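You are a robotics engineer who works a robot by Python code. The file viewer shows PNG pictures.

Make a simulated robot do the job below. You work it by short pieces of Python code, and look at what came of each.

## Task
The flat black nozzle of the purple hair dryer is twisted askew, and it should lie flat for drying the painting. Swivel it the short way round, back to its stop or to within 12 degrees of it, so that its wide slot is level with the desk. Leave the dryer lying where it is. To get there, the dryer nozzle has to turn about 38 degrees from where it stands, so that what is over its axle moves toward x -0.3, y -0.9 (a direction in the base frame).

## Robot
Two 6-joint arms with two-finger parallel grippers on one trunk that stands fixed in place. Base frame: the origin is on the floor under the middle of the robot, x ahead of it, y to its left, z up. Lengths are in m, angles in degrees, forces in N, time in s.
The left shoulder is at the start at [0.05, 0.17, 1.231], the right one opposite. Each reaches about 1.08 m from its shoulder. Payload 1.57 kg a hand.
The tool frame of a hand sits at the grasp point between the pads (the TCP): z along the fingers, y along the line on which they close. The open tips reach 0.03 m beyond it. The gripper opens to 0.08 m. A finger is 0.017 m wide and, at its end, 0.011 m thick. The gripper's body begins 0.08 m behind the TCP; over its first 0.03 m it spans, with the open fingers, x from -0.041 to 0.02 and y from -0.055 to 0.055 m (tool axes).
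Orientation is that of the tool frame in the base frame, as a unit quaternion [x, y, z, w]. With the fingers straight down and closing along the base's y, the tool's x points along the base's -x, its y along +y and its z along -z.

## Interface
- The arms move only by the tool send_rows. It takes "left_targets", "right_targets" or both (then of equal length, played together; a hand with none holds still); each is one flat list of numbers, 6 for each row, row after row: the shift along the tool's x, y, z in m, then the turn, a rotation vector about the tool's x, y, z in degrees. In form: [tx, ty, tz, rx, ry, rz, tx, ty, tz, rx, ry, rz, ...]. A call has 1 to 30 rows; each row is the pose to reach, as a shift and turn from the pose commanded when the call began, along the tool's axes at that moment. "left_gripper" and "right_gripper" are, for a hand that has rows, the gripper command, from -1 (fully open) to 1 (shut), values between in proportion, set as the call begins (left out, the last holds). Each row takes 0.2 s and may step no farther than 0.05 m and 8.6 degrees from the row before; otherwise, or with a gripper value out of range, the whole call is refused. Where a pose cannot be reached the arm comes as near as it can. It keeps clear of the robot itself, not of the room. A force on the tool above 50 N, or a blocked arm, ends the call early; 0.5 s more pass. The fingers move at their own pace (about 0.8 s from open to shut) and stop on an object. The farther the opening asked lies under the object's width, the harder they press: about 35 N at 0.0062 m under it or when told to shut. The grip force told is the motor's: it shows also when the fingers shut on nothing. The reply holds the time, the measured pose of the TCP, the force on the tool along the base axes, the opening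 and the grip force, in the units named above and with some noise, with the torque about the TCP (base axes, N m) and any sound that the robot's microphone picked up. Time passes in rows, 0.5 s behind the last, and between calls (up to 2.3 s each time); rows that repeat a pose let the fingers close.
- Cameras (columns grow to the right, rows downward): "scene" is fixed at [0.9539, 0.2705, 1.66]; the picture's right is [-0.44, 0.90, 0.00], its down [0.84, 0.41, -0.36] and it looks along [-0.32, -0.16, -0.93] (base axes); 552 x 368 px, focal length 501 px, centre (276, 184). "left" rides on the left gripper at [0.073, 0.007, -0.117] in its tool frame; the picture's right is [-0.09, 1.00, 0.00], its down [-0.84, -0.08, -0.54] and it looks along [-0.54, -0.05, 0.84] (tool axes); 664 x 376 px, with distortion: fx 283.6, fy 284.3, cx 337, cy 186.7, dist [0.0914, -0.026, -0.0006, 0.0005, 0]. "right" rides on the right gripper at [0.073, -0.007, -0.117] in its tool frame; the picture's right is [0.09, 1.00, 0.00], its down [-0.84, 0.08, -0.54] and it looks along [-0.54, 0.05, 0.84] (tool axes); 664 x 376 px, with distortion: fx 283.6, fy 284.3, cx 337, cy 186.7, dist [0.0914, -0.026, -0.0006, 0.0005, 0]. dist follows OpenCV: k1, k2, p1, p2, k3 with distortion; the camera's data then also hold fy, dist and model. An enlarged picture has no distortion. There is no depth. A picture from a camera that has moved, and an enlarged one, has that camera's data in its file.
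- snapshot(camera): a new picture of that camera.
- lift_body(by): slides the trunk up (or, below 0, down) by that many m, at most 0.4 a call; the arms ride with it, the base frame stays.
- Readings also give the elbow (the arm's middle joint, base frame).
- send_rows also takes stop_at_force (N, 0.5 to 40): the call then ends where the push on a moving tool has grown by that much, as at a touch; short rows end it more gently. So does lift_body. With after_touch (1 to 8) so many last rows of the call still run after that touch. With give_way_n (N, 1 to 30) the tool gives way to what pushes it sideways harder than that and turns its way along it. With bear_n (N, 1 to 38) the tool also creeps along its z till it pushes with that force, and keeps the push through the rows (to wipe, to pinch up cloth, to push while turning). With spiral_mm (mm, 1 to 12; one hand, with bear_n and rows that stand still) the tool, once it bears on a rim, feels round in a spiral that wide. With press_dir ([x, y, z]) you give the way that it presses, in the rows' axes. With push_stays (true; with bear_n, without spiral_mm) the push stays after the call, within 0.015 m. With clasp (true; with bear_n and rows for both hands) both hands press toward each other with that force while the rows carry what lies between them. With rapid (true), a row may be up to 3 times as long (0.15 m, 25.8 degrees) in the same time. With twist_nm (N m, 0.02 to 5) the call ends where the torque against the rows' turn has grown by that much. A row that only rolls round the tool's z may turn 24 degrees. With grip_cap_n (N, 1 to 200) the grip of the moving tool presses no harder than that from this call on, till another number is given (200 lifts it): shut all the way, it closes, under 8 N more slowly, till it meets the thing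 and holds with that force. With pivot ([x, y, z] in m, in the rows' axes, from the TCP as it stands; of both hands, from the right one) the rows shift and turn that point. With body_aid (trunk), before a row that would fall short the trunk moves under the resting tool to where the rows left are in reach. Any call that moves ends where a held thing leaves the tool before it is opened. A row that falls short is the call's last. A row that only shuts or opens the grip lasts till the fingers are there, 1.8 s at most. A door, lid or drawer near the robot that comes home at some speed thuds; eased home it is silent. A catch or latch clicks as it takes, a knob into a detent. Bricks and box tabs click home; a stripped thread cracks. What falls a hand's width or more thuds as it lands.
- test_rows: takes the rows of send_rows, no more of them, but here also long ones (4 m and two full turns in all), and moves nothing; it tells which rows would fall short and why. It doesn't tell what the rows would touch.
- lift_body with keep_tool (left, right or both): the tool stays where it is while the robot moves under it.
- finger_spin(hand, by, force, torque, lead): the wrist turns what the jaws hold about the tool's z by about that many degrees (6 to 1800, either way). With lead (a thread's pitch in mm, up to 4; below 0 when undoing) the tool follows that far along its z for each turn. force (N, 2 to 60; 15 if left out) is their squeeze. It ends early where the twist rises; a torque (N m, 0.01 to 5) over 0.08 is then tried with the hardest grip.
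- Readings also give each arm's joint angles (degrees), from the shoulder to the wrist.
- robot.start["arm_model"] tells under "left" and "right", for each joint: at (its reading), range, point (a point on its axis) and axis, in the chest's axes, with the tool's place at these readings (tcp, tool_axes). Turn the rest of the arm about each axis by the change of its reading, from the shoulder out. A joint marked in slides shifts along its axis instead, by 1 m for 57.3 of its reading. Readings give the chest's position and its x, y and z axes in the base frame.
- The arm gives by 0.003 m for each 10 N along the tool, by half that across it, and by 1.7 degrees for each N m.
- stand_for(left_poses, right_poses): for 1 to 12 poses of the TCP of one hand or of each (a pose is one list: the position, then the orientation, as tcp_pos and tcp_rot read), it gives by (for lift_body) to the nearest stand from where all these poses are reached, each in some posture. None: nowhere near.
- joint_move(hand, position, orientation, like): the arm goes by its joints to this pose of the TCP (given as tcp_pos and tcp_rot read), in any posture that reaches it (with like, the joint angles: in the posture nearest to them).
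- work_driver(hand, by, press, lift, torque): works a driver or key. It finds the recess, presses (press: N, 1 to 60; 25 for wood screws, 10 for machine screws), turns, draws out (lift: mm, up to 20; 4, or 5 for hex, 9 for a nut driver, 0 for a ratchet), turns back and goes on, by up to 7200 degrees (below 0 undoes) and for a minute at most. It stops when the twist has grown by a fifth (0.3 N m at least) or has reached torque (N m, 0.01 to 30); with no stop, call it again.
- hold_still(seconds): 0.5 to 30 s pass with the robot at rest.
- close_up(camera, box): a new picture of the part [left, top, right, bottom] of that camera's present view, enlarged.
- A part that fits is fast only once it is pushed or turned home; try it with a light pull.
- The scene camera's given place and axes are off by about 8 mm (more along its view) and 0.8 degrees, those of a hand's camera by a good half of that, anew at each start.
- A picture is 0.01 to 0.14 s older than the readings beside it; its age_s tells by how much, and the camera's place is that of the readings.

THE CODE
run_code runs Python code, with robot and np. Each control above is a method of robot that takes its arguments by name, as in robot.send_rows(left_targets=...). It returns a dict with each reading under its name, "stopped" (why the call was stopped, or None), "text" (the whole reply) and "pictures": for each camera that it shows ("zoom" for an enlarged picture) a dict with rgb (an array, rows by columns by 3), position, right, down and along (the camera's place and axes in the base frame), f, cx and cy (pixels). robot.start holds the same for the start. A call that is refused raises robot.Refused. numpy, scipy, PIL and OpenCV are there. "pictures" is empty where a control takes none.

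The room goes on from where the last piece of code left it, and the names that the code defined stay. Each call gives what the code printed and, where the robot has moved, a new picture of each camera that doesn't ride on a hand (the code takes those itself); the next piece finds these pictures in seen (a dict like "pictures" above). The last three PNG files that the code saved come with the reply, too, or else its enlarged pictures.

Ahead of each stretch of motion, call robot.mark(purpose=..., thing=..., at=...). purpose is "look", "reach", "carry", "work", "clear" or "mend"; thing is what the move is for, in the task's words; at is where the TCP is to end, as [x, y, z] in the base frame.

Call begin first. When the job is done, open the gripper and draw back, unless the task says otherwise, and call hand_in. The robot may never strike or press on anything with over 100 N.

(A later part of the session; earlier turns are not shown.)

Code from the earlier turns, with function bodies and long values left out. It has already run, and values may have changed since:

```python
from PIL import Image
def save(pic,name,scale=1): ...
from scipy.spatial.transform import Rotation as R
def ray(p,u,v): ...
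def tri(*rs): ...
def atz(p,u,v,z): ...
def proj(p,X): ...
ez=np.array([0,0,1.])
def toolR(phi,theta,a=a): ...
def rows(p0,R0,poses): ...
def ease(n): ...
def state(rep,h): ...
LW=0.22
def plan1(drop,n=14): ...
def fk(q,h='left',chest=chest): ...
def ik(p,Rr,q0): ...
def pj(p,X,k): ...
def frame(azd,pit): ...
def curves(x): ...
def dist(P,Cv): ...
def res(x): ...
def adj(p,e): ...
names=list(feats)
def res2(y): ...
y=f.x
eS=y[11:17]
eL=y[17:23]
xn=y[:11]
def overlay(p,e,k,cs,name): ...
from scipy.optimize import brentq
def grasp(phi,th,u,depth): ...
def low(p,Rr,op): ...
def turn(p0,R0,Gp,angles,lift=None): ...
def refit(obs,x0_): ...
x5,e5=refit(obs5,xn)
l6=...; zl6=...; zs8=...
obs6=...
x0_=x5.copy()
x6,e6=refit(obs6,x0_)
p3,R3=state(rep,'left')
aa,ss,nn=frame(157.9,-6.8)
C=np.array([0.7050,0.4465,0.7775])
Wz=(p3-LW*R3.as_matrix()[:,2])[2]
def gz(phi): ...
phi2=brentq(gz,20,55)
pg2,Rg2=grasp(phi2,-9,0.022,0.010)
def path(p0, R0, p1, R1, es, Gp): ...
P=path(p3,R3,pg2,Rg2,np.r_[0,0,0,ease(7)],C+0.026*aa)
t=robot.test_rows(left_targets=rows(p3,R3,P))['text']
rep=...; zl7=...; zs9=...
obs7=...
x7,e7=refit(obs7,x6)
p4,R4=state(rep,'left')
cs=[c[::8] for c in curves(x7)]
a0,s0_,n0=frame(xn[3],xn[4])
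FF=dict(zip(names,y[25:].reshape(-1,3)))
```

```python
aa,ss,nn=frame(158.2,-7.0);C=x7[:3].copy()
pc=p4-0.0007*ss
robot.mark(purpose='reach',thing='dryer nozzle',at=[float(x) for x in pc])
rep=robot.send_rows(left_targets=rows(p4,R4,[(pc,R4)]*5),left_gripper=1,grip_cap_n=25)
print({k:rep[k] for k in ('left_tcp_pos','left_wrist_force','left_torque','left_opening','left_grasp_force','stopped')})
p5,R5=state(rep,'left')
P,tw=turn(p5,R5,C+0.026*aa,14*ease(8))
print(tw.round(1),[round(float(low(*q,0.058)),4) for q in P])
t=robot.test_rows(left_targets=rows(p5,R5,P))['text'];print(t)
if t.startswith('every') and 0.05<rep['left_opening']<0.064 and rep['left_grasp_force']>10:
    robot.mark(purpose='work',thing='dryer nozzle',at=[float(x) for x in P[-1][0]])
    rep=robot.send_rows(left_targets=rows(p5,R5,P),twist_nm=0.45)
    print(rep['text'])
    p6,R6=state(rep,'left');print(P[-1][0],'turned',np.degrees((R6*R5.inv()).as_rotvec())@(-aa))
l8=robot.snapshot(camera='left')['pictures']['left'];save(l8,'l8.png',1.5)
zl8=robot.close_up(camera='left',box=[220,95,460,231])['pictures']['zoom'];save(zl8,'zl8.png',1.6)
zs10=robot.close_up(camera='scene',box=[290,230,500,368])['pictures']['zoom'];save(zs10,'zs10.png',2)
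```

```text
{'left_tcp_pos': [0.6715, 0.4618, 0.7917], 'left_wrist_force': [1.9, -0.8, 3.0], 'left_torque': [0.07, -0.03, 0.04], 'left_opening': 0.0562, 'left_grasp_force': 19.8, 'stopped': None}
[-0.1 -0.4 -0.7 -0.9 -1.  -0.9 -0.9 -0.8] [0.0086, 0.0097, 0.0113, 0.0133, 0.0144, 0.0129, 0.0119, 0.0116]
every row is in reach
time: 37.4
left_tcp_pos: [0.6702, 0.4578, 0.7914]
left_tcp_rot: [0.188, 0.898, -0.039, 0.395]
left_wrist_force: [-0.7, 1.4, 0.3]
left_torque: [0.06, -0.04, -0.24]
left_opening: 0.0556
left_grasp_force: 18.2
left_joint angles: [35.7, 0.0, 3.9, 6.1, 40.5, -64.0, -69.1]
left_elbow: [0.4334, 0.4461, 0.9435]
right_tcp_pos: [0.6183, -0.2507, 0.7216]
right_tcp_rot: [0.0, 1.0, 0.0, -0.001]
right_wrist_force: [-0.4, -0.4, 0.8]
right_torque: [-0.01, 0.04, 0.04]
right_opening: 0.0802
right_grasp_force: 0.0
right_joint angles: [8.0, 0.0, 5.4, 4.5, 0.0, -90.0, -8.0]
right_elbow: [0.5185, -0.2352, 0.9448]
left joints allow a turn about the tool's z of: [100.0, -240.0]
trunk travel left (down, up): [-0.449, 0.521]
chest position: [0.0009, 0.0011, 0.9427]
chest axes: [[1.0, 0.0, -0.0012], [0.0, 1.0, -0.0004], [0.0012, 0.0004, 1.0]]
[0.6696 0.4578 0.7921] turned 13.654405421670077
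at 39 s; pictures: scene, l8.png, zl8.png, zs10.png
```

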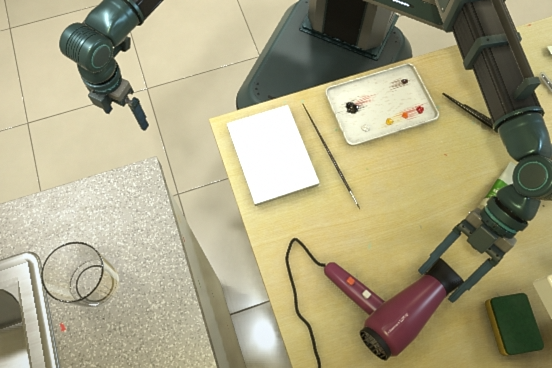

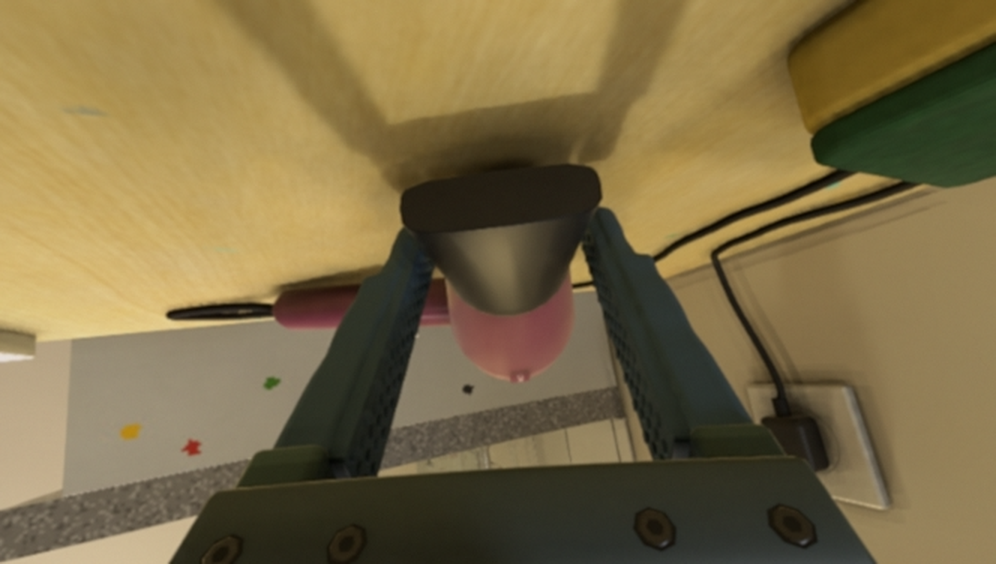

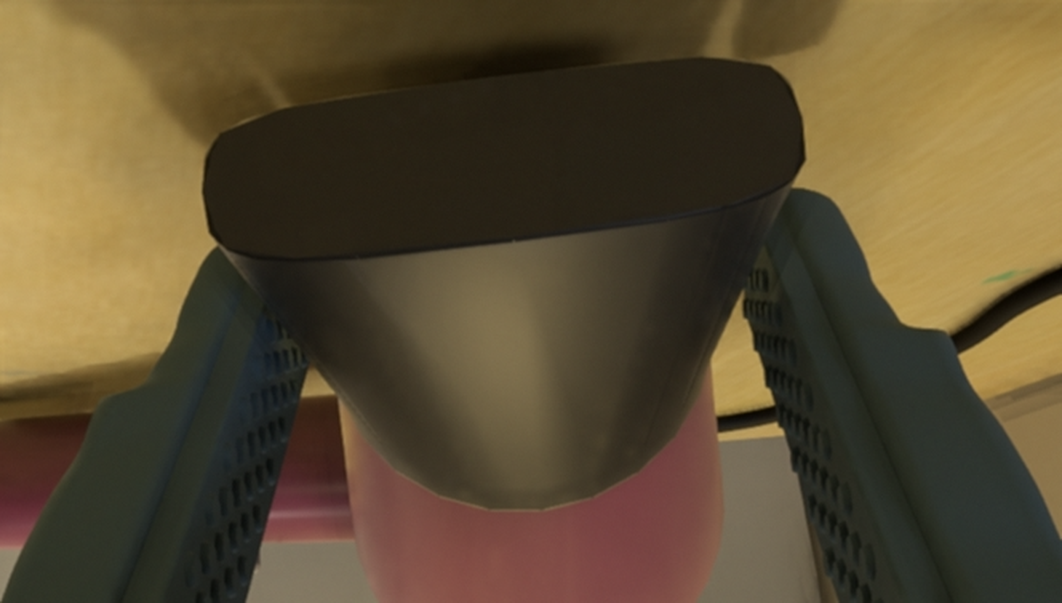

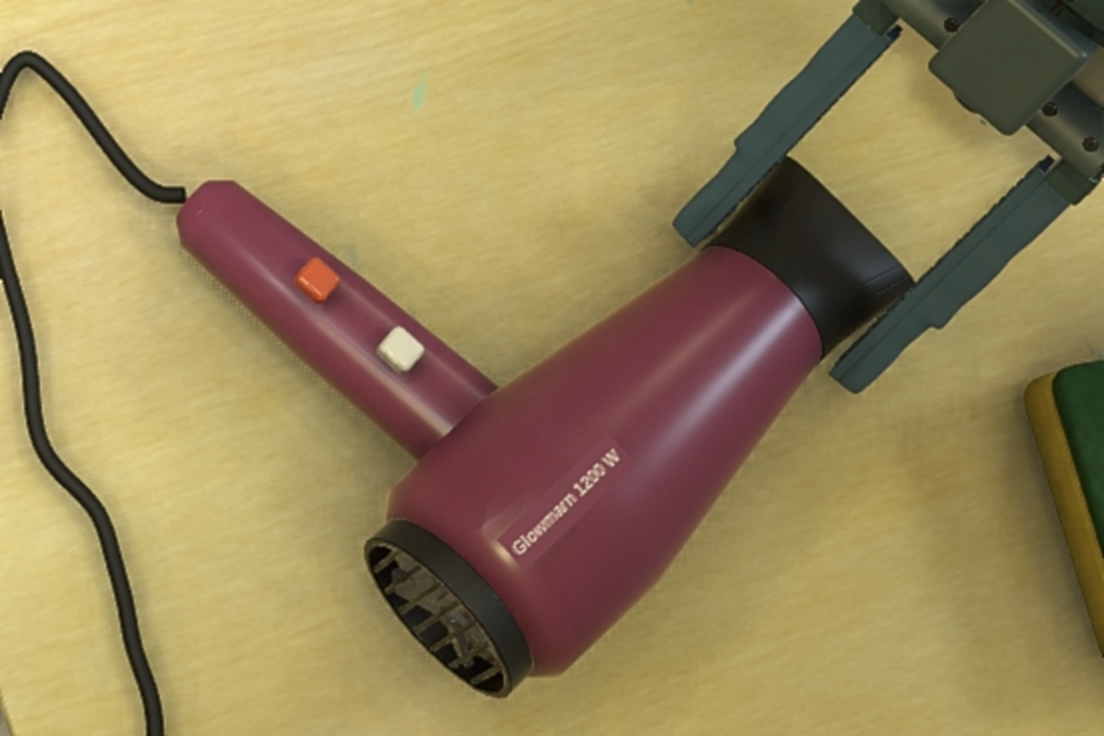

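```python
obs8=[('tip',zl8,eL,1.6,[(203,190),(206,157),(219,135),(275,111),(360,95),(480,79),(600,66),(700,57),(769,65),(787,82),(800,118),(805,157),(793,182),(740,205),(640,225),(513,241),(380,255),(285,261),(235,256),(211,232)]),
('ring',zl8,eL,1.6,[(362,432),(395,470),(440,496),(490,509),(542,510),(594,497),(638,471),(675,434)]),
('ring',zs10,eS,2,[(707,246),(728,247),(760,263),(790,289),(812,318),(822,343),(821,358)]),
('tip',zs10,eS,2,[(789,157),(810,175),(850,213),(885,247),(908,272),(913,283)])]
x0_=x7.copy();x0_[10]=0
x8,e8=refit(obs8,x0_);print(x8,e8)
S=adj(zs10,eS)
for n,uv in dict(orange=(317,279),white=(401,349),W=(613,457),G=(519,548)).items():
    X=atz(S,(uv[0]+.5)/2-.5,(uv[1]+.5)/2-.5,FF[n][2]);print(n,X,X-FF[n],np.linalg.norm(X-FF[n]))
cs=[c[::8] for c in curves(x8)]
overlay(zl8,eL,1.6,cs,'o1.png');overlay(zs10,eS,2,cs,'o2.png')
```

```text
[  0.6963   0.4493   0.7773 155.2606  -7.3215   0.0256   0.0448   0.03
   0.0092   4.0918  -0.9125] 1.8870776101602034
orange [0.7528 0.3122 0.7887] [-0.0225  0.0004  0.    ] 0.022552829778530757
white [0.7628 0.3452 0.7928] [-0.0205  0.0001  0.    ] 0.020535259695305345
W [0.7721 0.413  0.8254] [-0.0168 -0.0004  0.    ] 0.016786394346118137
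G [0.8106 0.396  0.8306] [-0.0183 -0.003   0.    ] 0.018585675379853735
at 39 s; pictures: o1.png, o2.png
```

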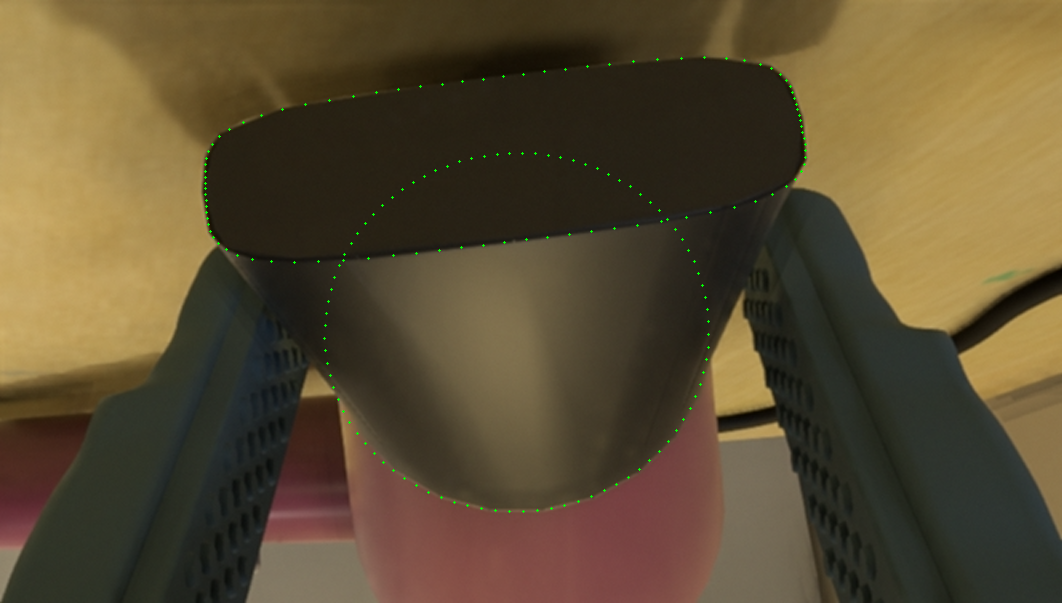

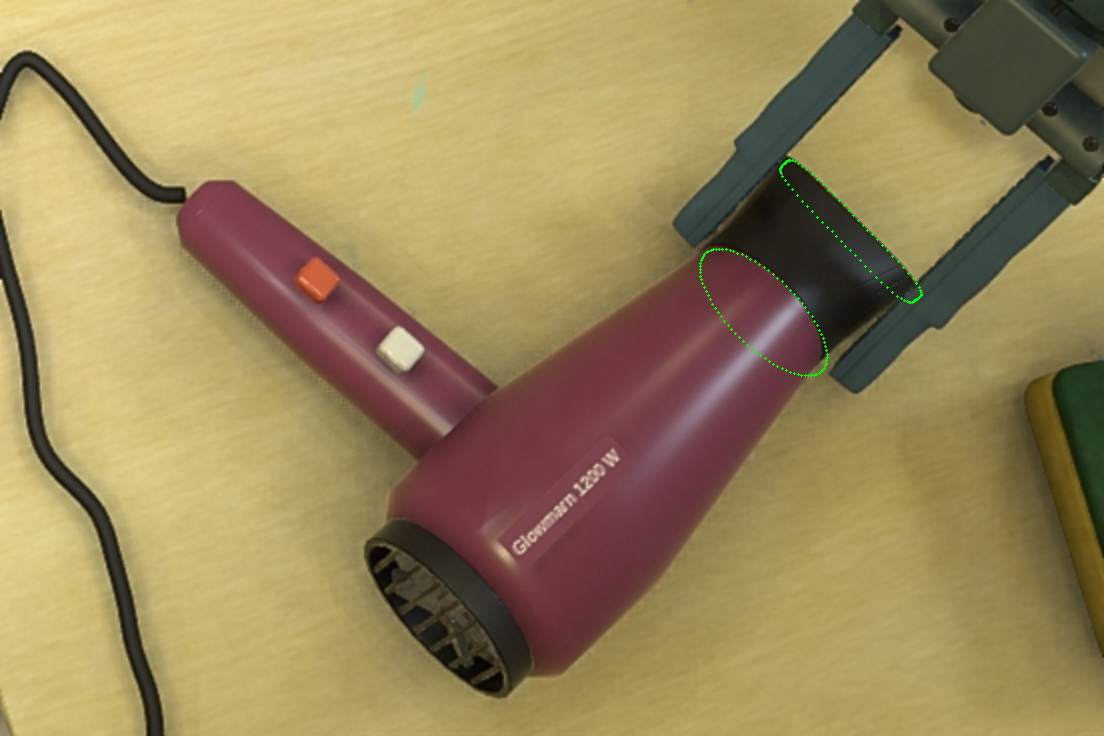

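```python
p6,R6=state(rep,'left')
robot.mark(purpose='clear',thing='dryer nozzle',at=[float(x) for x in p6])
rep=robot.send_rows(left_targets=[0.]*6,left_gripper=-1)
print({k:rep[k] for k in ('left_tcp_pos','left_wrist_force','left_torque','left_opening','left_grasp_force','stopped')})
l9=robot.snapshot(camera='left')['pictures']['left'];save(l9,'l9.png',1.5)
zl9=robot.close_up(camera='left',box=[220,95,460,231])['pictures']['zoom'];save(zl9,'zl9.png',1.6)
zs11=robot.close_up(camera='scene',box=[290,230,500,368])['pictures']['zoom'];save(zs11,'zs11.png',2)
```

```text
{'left_tcp_pos': [0.6695, 0.4575, 0.7919], 'left_wrist_force': [-0.6, 0.6, 0.5], 'left_torque': [0.0, -0.01, 0.03], 'left_opening': 0.0801, 'left_grasp_force': 0.1, 'stopped': None}
at 41 s; pictures: scene, l9.png, zl9.png, zs11.png
```

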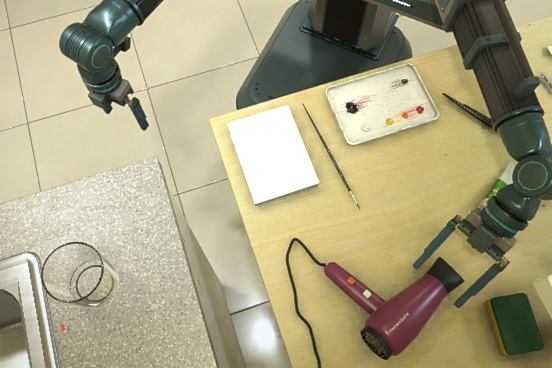

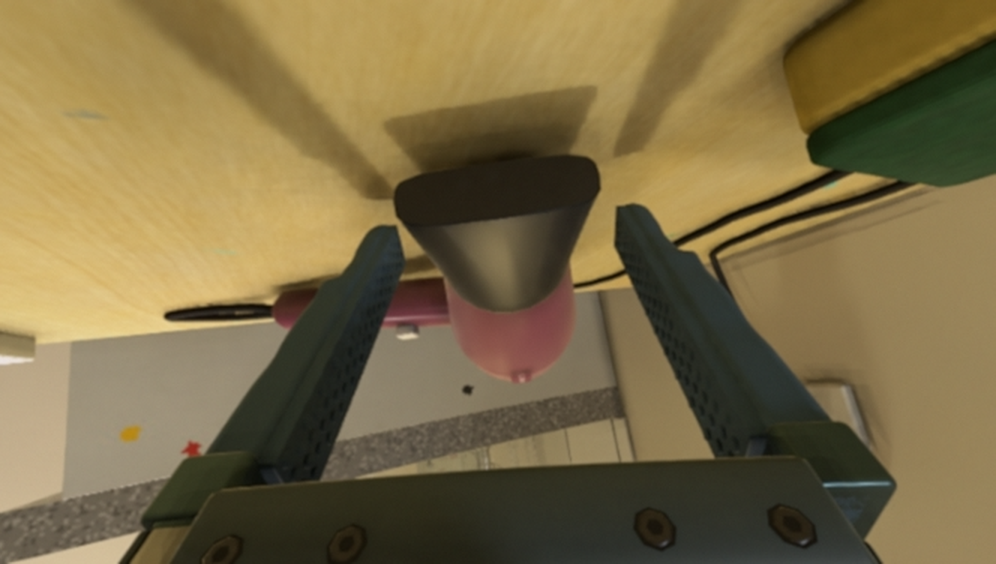

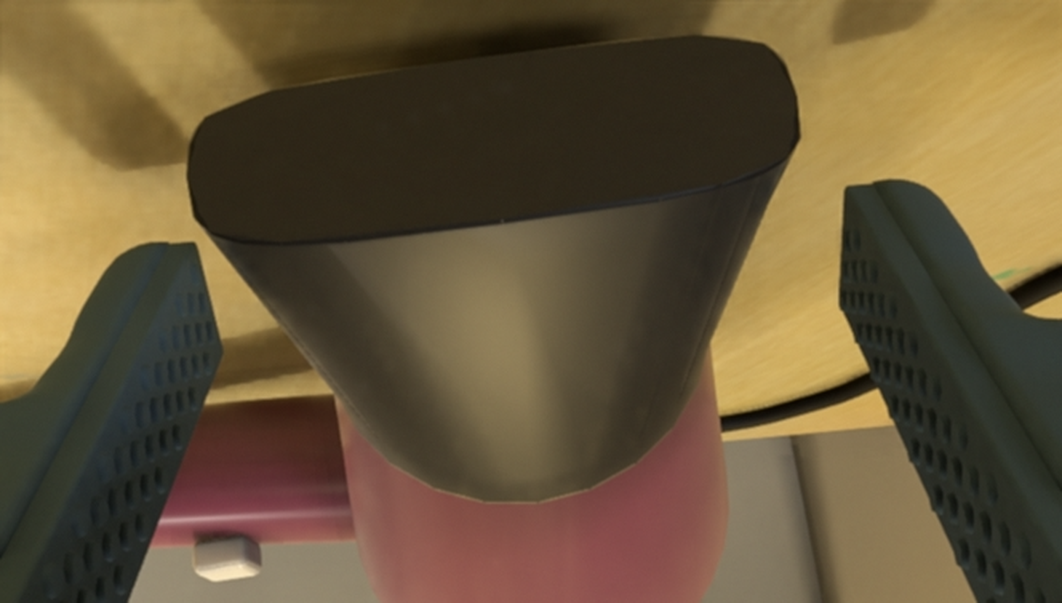

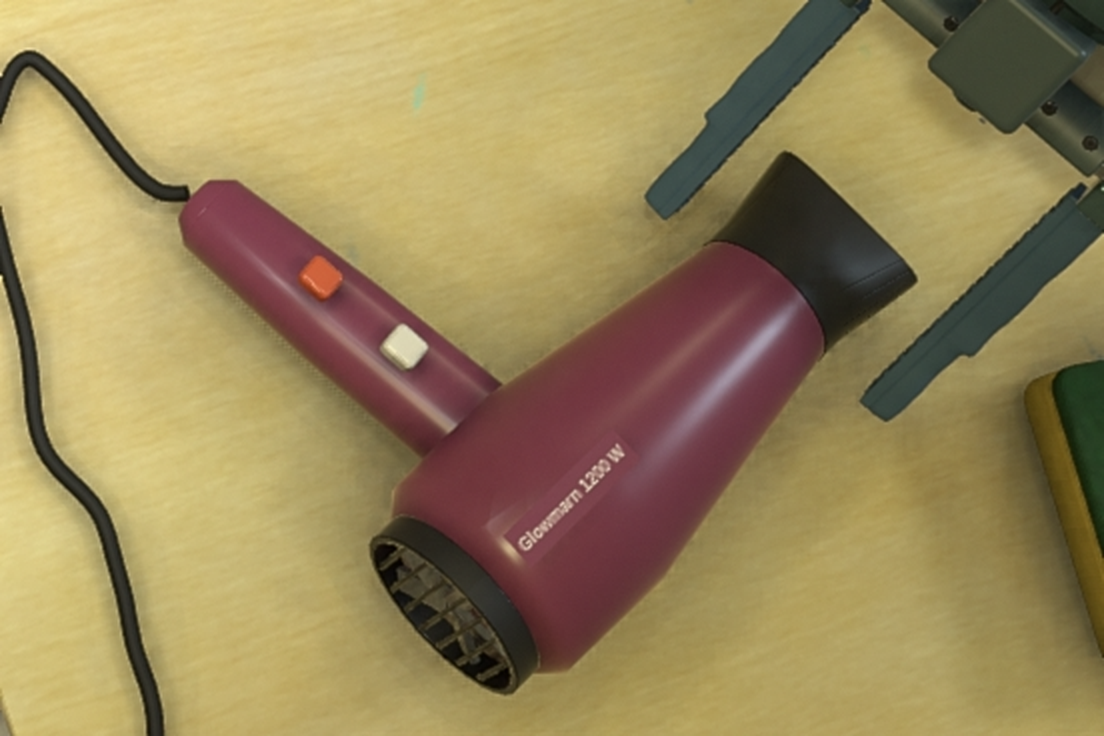

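```python
obs9=[('tip',zl9,eL,1.6,[(187,175),(191,141),(204,118),(265,93),(360,74),(480,56),(600,43),(695,35),(764,43),(783,61),(796,97),(801,136),(789,161),(735,184),(630,205),(502,222),(370,238),(275,244),(220,238),(196,216)]),
('ring',zl9,eL,1.6,[(357,425),(391,463),(436,489),(487,502),(540,503),(592,489),(637,463),(674,426)]),
('ring',zs11,eS,2,[(707,242),(728,242),(762,259),(792,285),(814,313),(824,338),(823,354)]),
('tip',zs11,eS,2,[(788,151),(810,170),(850,207),(888,243),(911,268),(917,279)])]
x9,e9=refit(obs9,x8);print(x9,e9)
if abs(x9[10])<5:
    p7,_=state(rep,'left')
    robot.mark(purpose='clear',thing='dryer nozzle',at=[float(x) for x in p7+0.15*ez])
    rep=robot.lift_body(by=0.15);print(rep['text'])
    zs12=robot.close_up(camera='scene',box=[290,230,500,368])['pictures']['zoom'];save(zs12,'zs12.png',2)
    Image.fromarray((0.5*zs12['rgb']+0.5*zs11['rgb']).astype('uint8')).resize((1104,736),Image.LANCZOS).save('blend.png')
    S=adj(zs11,eS)
    for n,uv in dict(orange=(321,277),white=(405,346),W=(617,453),G=(524,544)).items():
        X=atz(S,(uv[0]+.5)/2-.5,(uv[1]+.5)/2-.5,FF[n][2]);print(n,np.linalg.norm(X-FF[n]))
```

```text
[  0.694    0.45     0.7764 155.6756  -7.8956   0.0256   0.0448   0.03
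   0.0092   4.0918  -1.0069] 2.63060903289274
time: 43.1
left_tcp_pos: [0.6697, 0.4575, 0.9406]
left_tcp_rot: [0.189, 0.898, -0.037, 0.395]
left_wrist_force: [0.7, -0.3, -0.6]
left_torque: [0.0, -0.01, 0.0]
left_opening: 0.0801
left_grasp_force: 0.0
left_joint angles: [35.7, 0.0, 3.9, 6.1, 40.3, -63.9, -69.2]
left_elbow: [0.4377, 0.4488, 1.0944]
right_tcp_pos: [0.6183, -0.2487, 0.8716]
right_tcp_rot: [0.0, 1.0, 0.0, -0.001]
right_wrist_force: [-0.1, 0.1, 0.1]
right_torque: [0.02, 0.01, 0.01]
right_opening: 0.0802
right_grasp_force: 0.0
right_joint angles: [7.9, 0.0, 5.4, 4.5, 0.0, -90.0, -7.9]
right_elbow: [0.5185, -0.2355, 1.0935]
trunk travel left (down, up): [-0.599, 0.371]
chest position: [0.0011, -0.0004, 1.0926]
chest axes: [[1.0, 0.0, -0.0012], [0.0, 1.0, -0.0004], [0.0012, 0.0004, 1.0]]
orange 0.023761079592502718
white 0.022007679107120787
W 0.018442530559519683
G 0.02018539989263563
at 43 s; pictures: scene, zs12.png, blend.png
```

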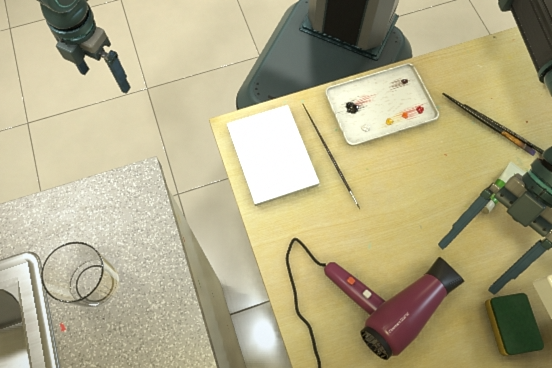

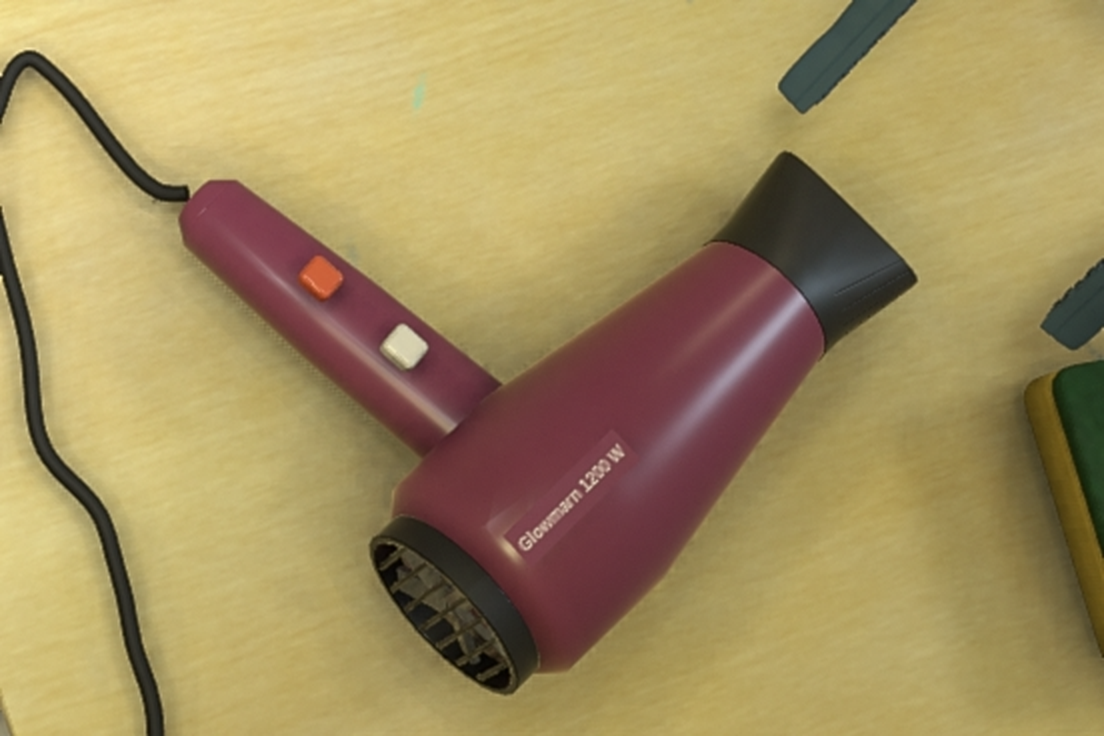

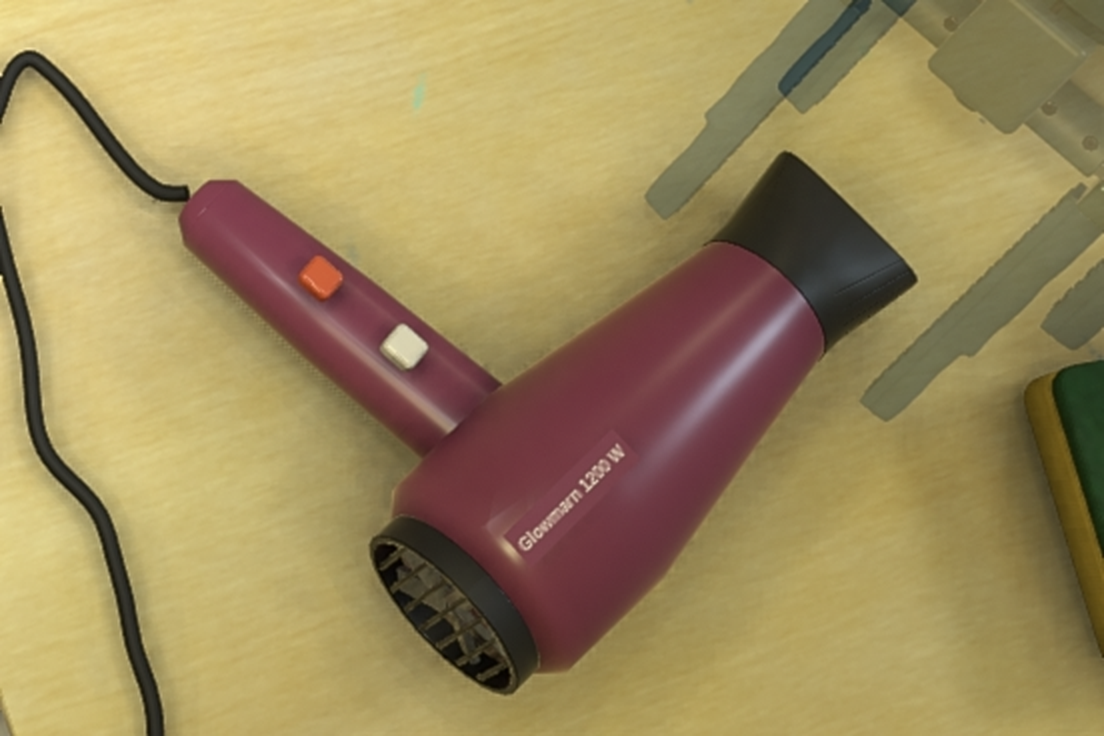

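Request:
hand_in()

```text
Handed in.
```

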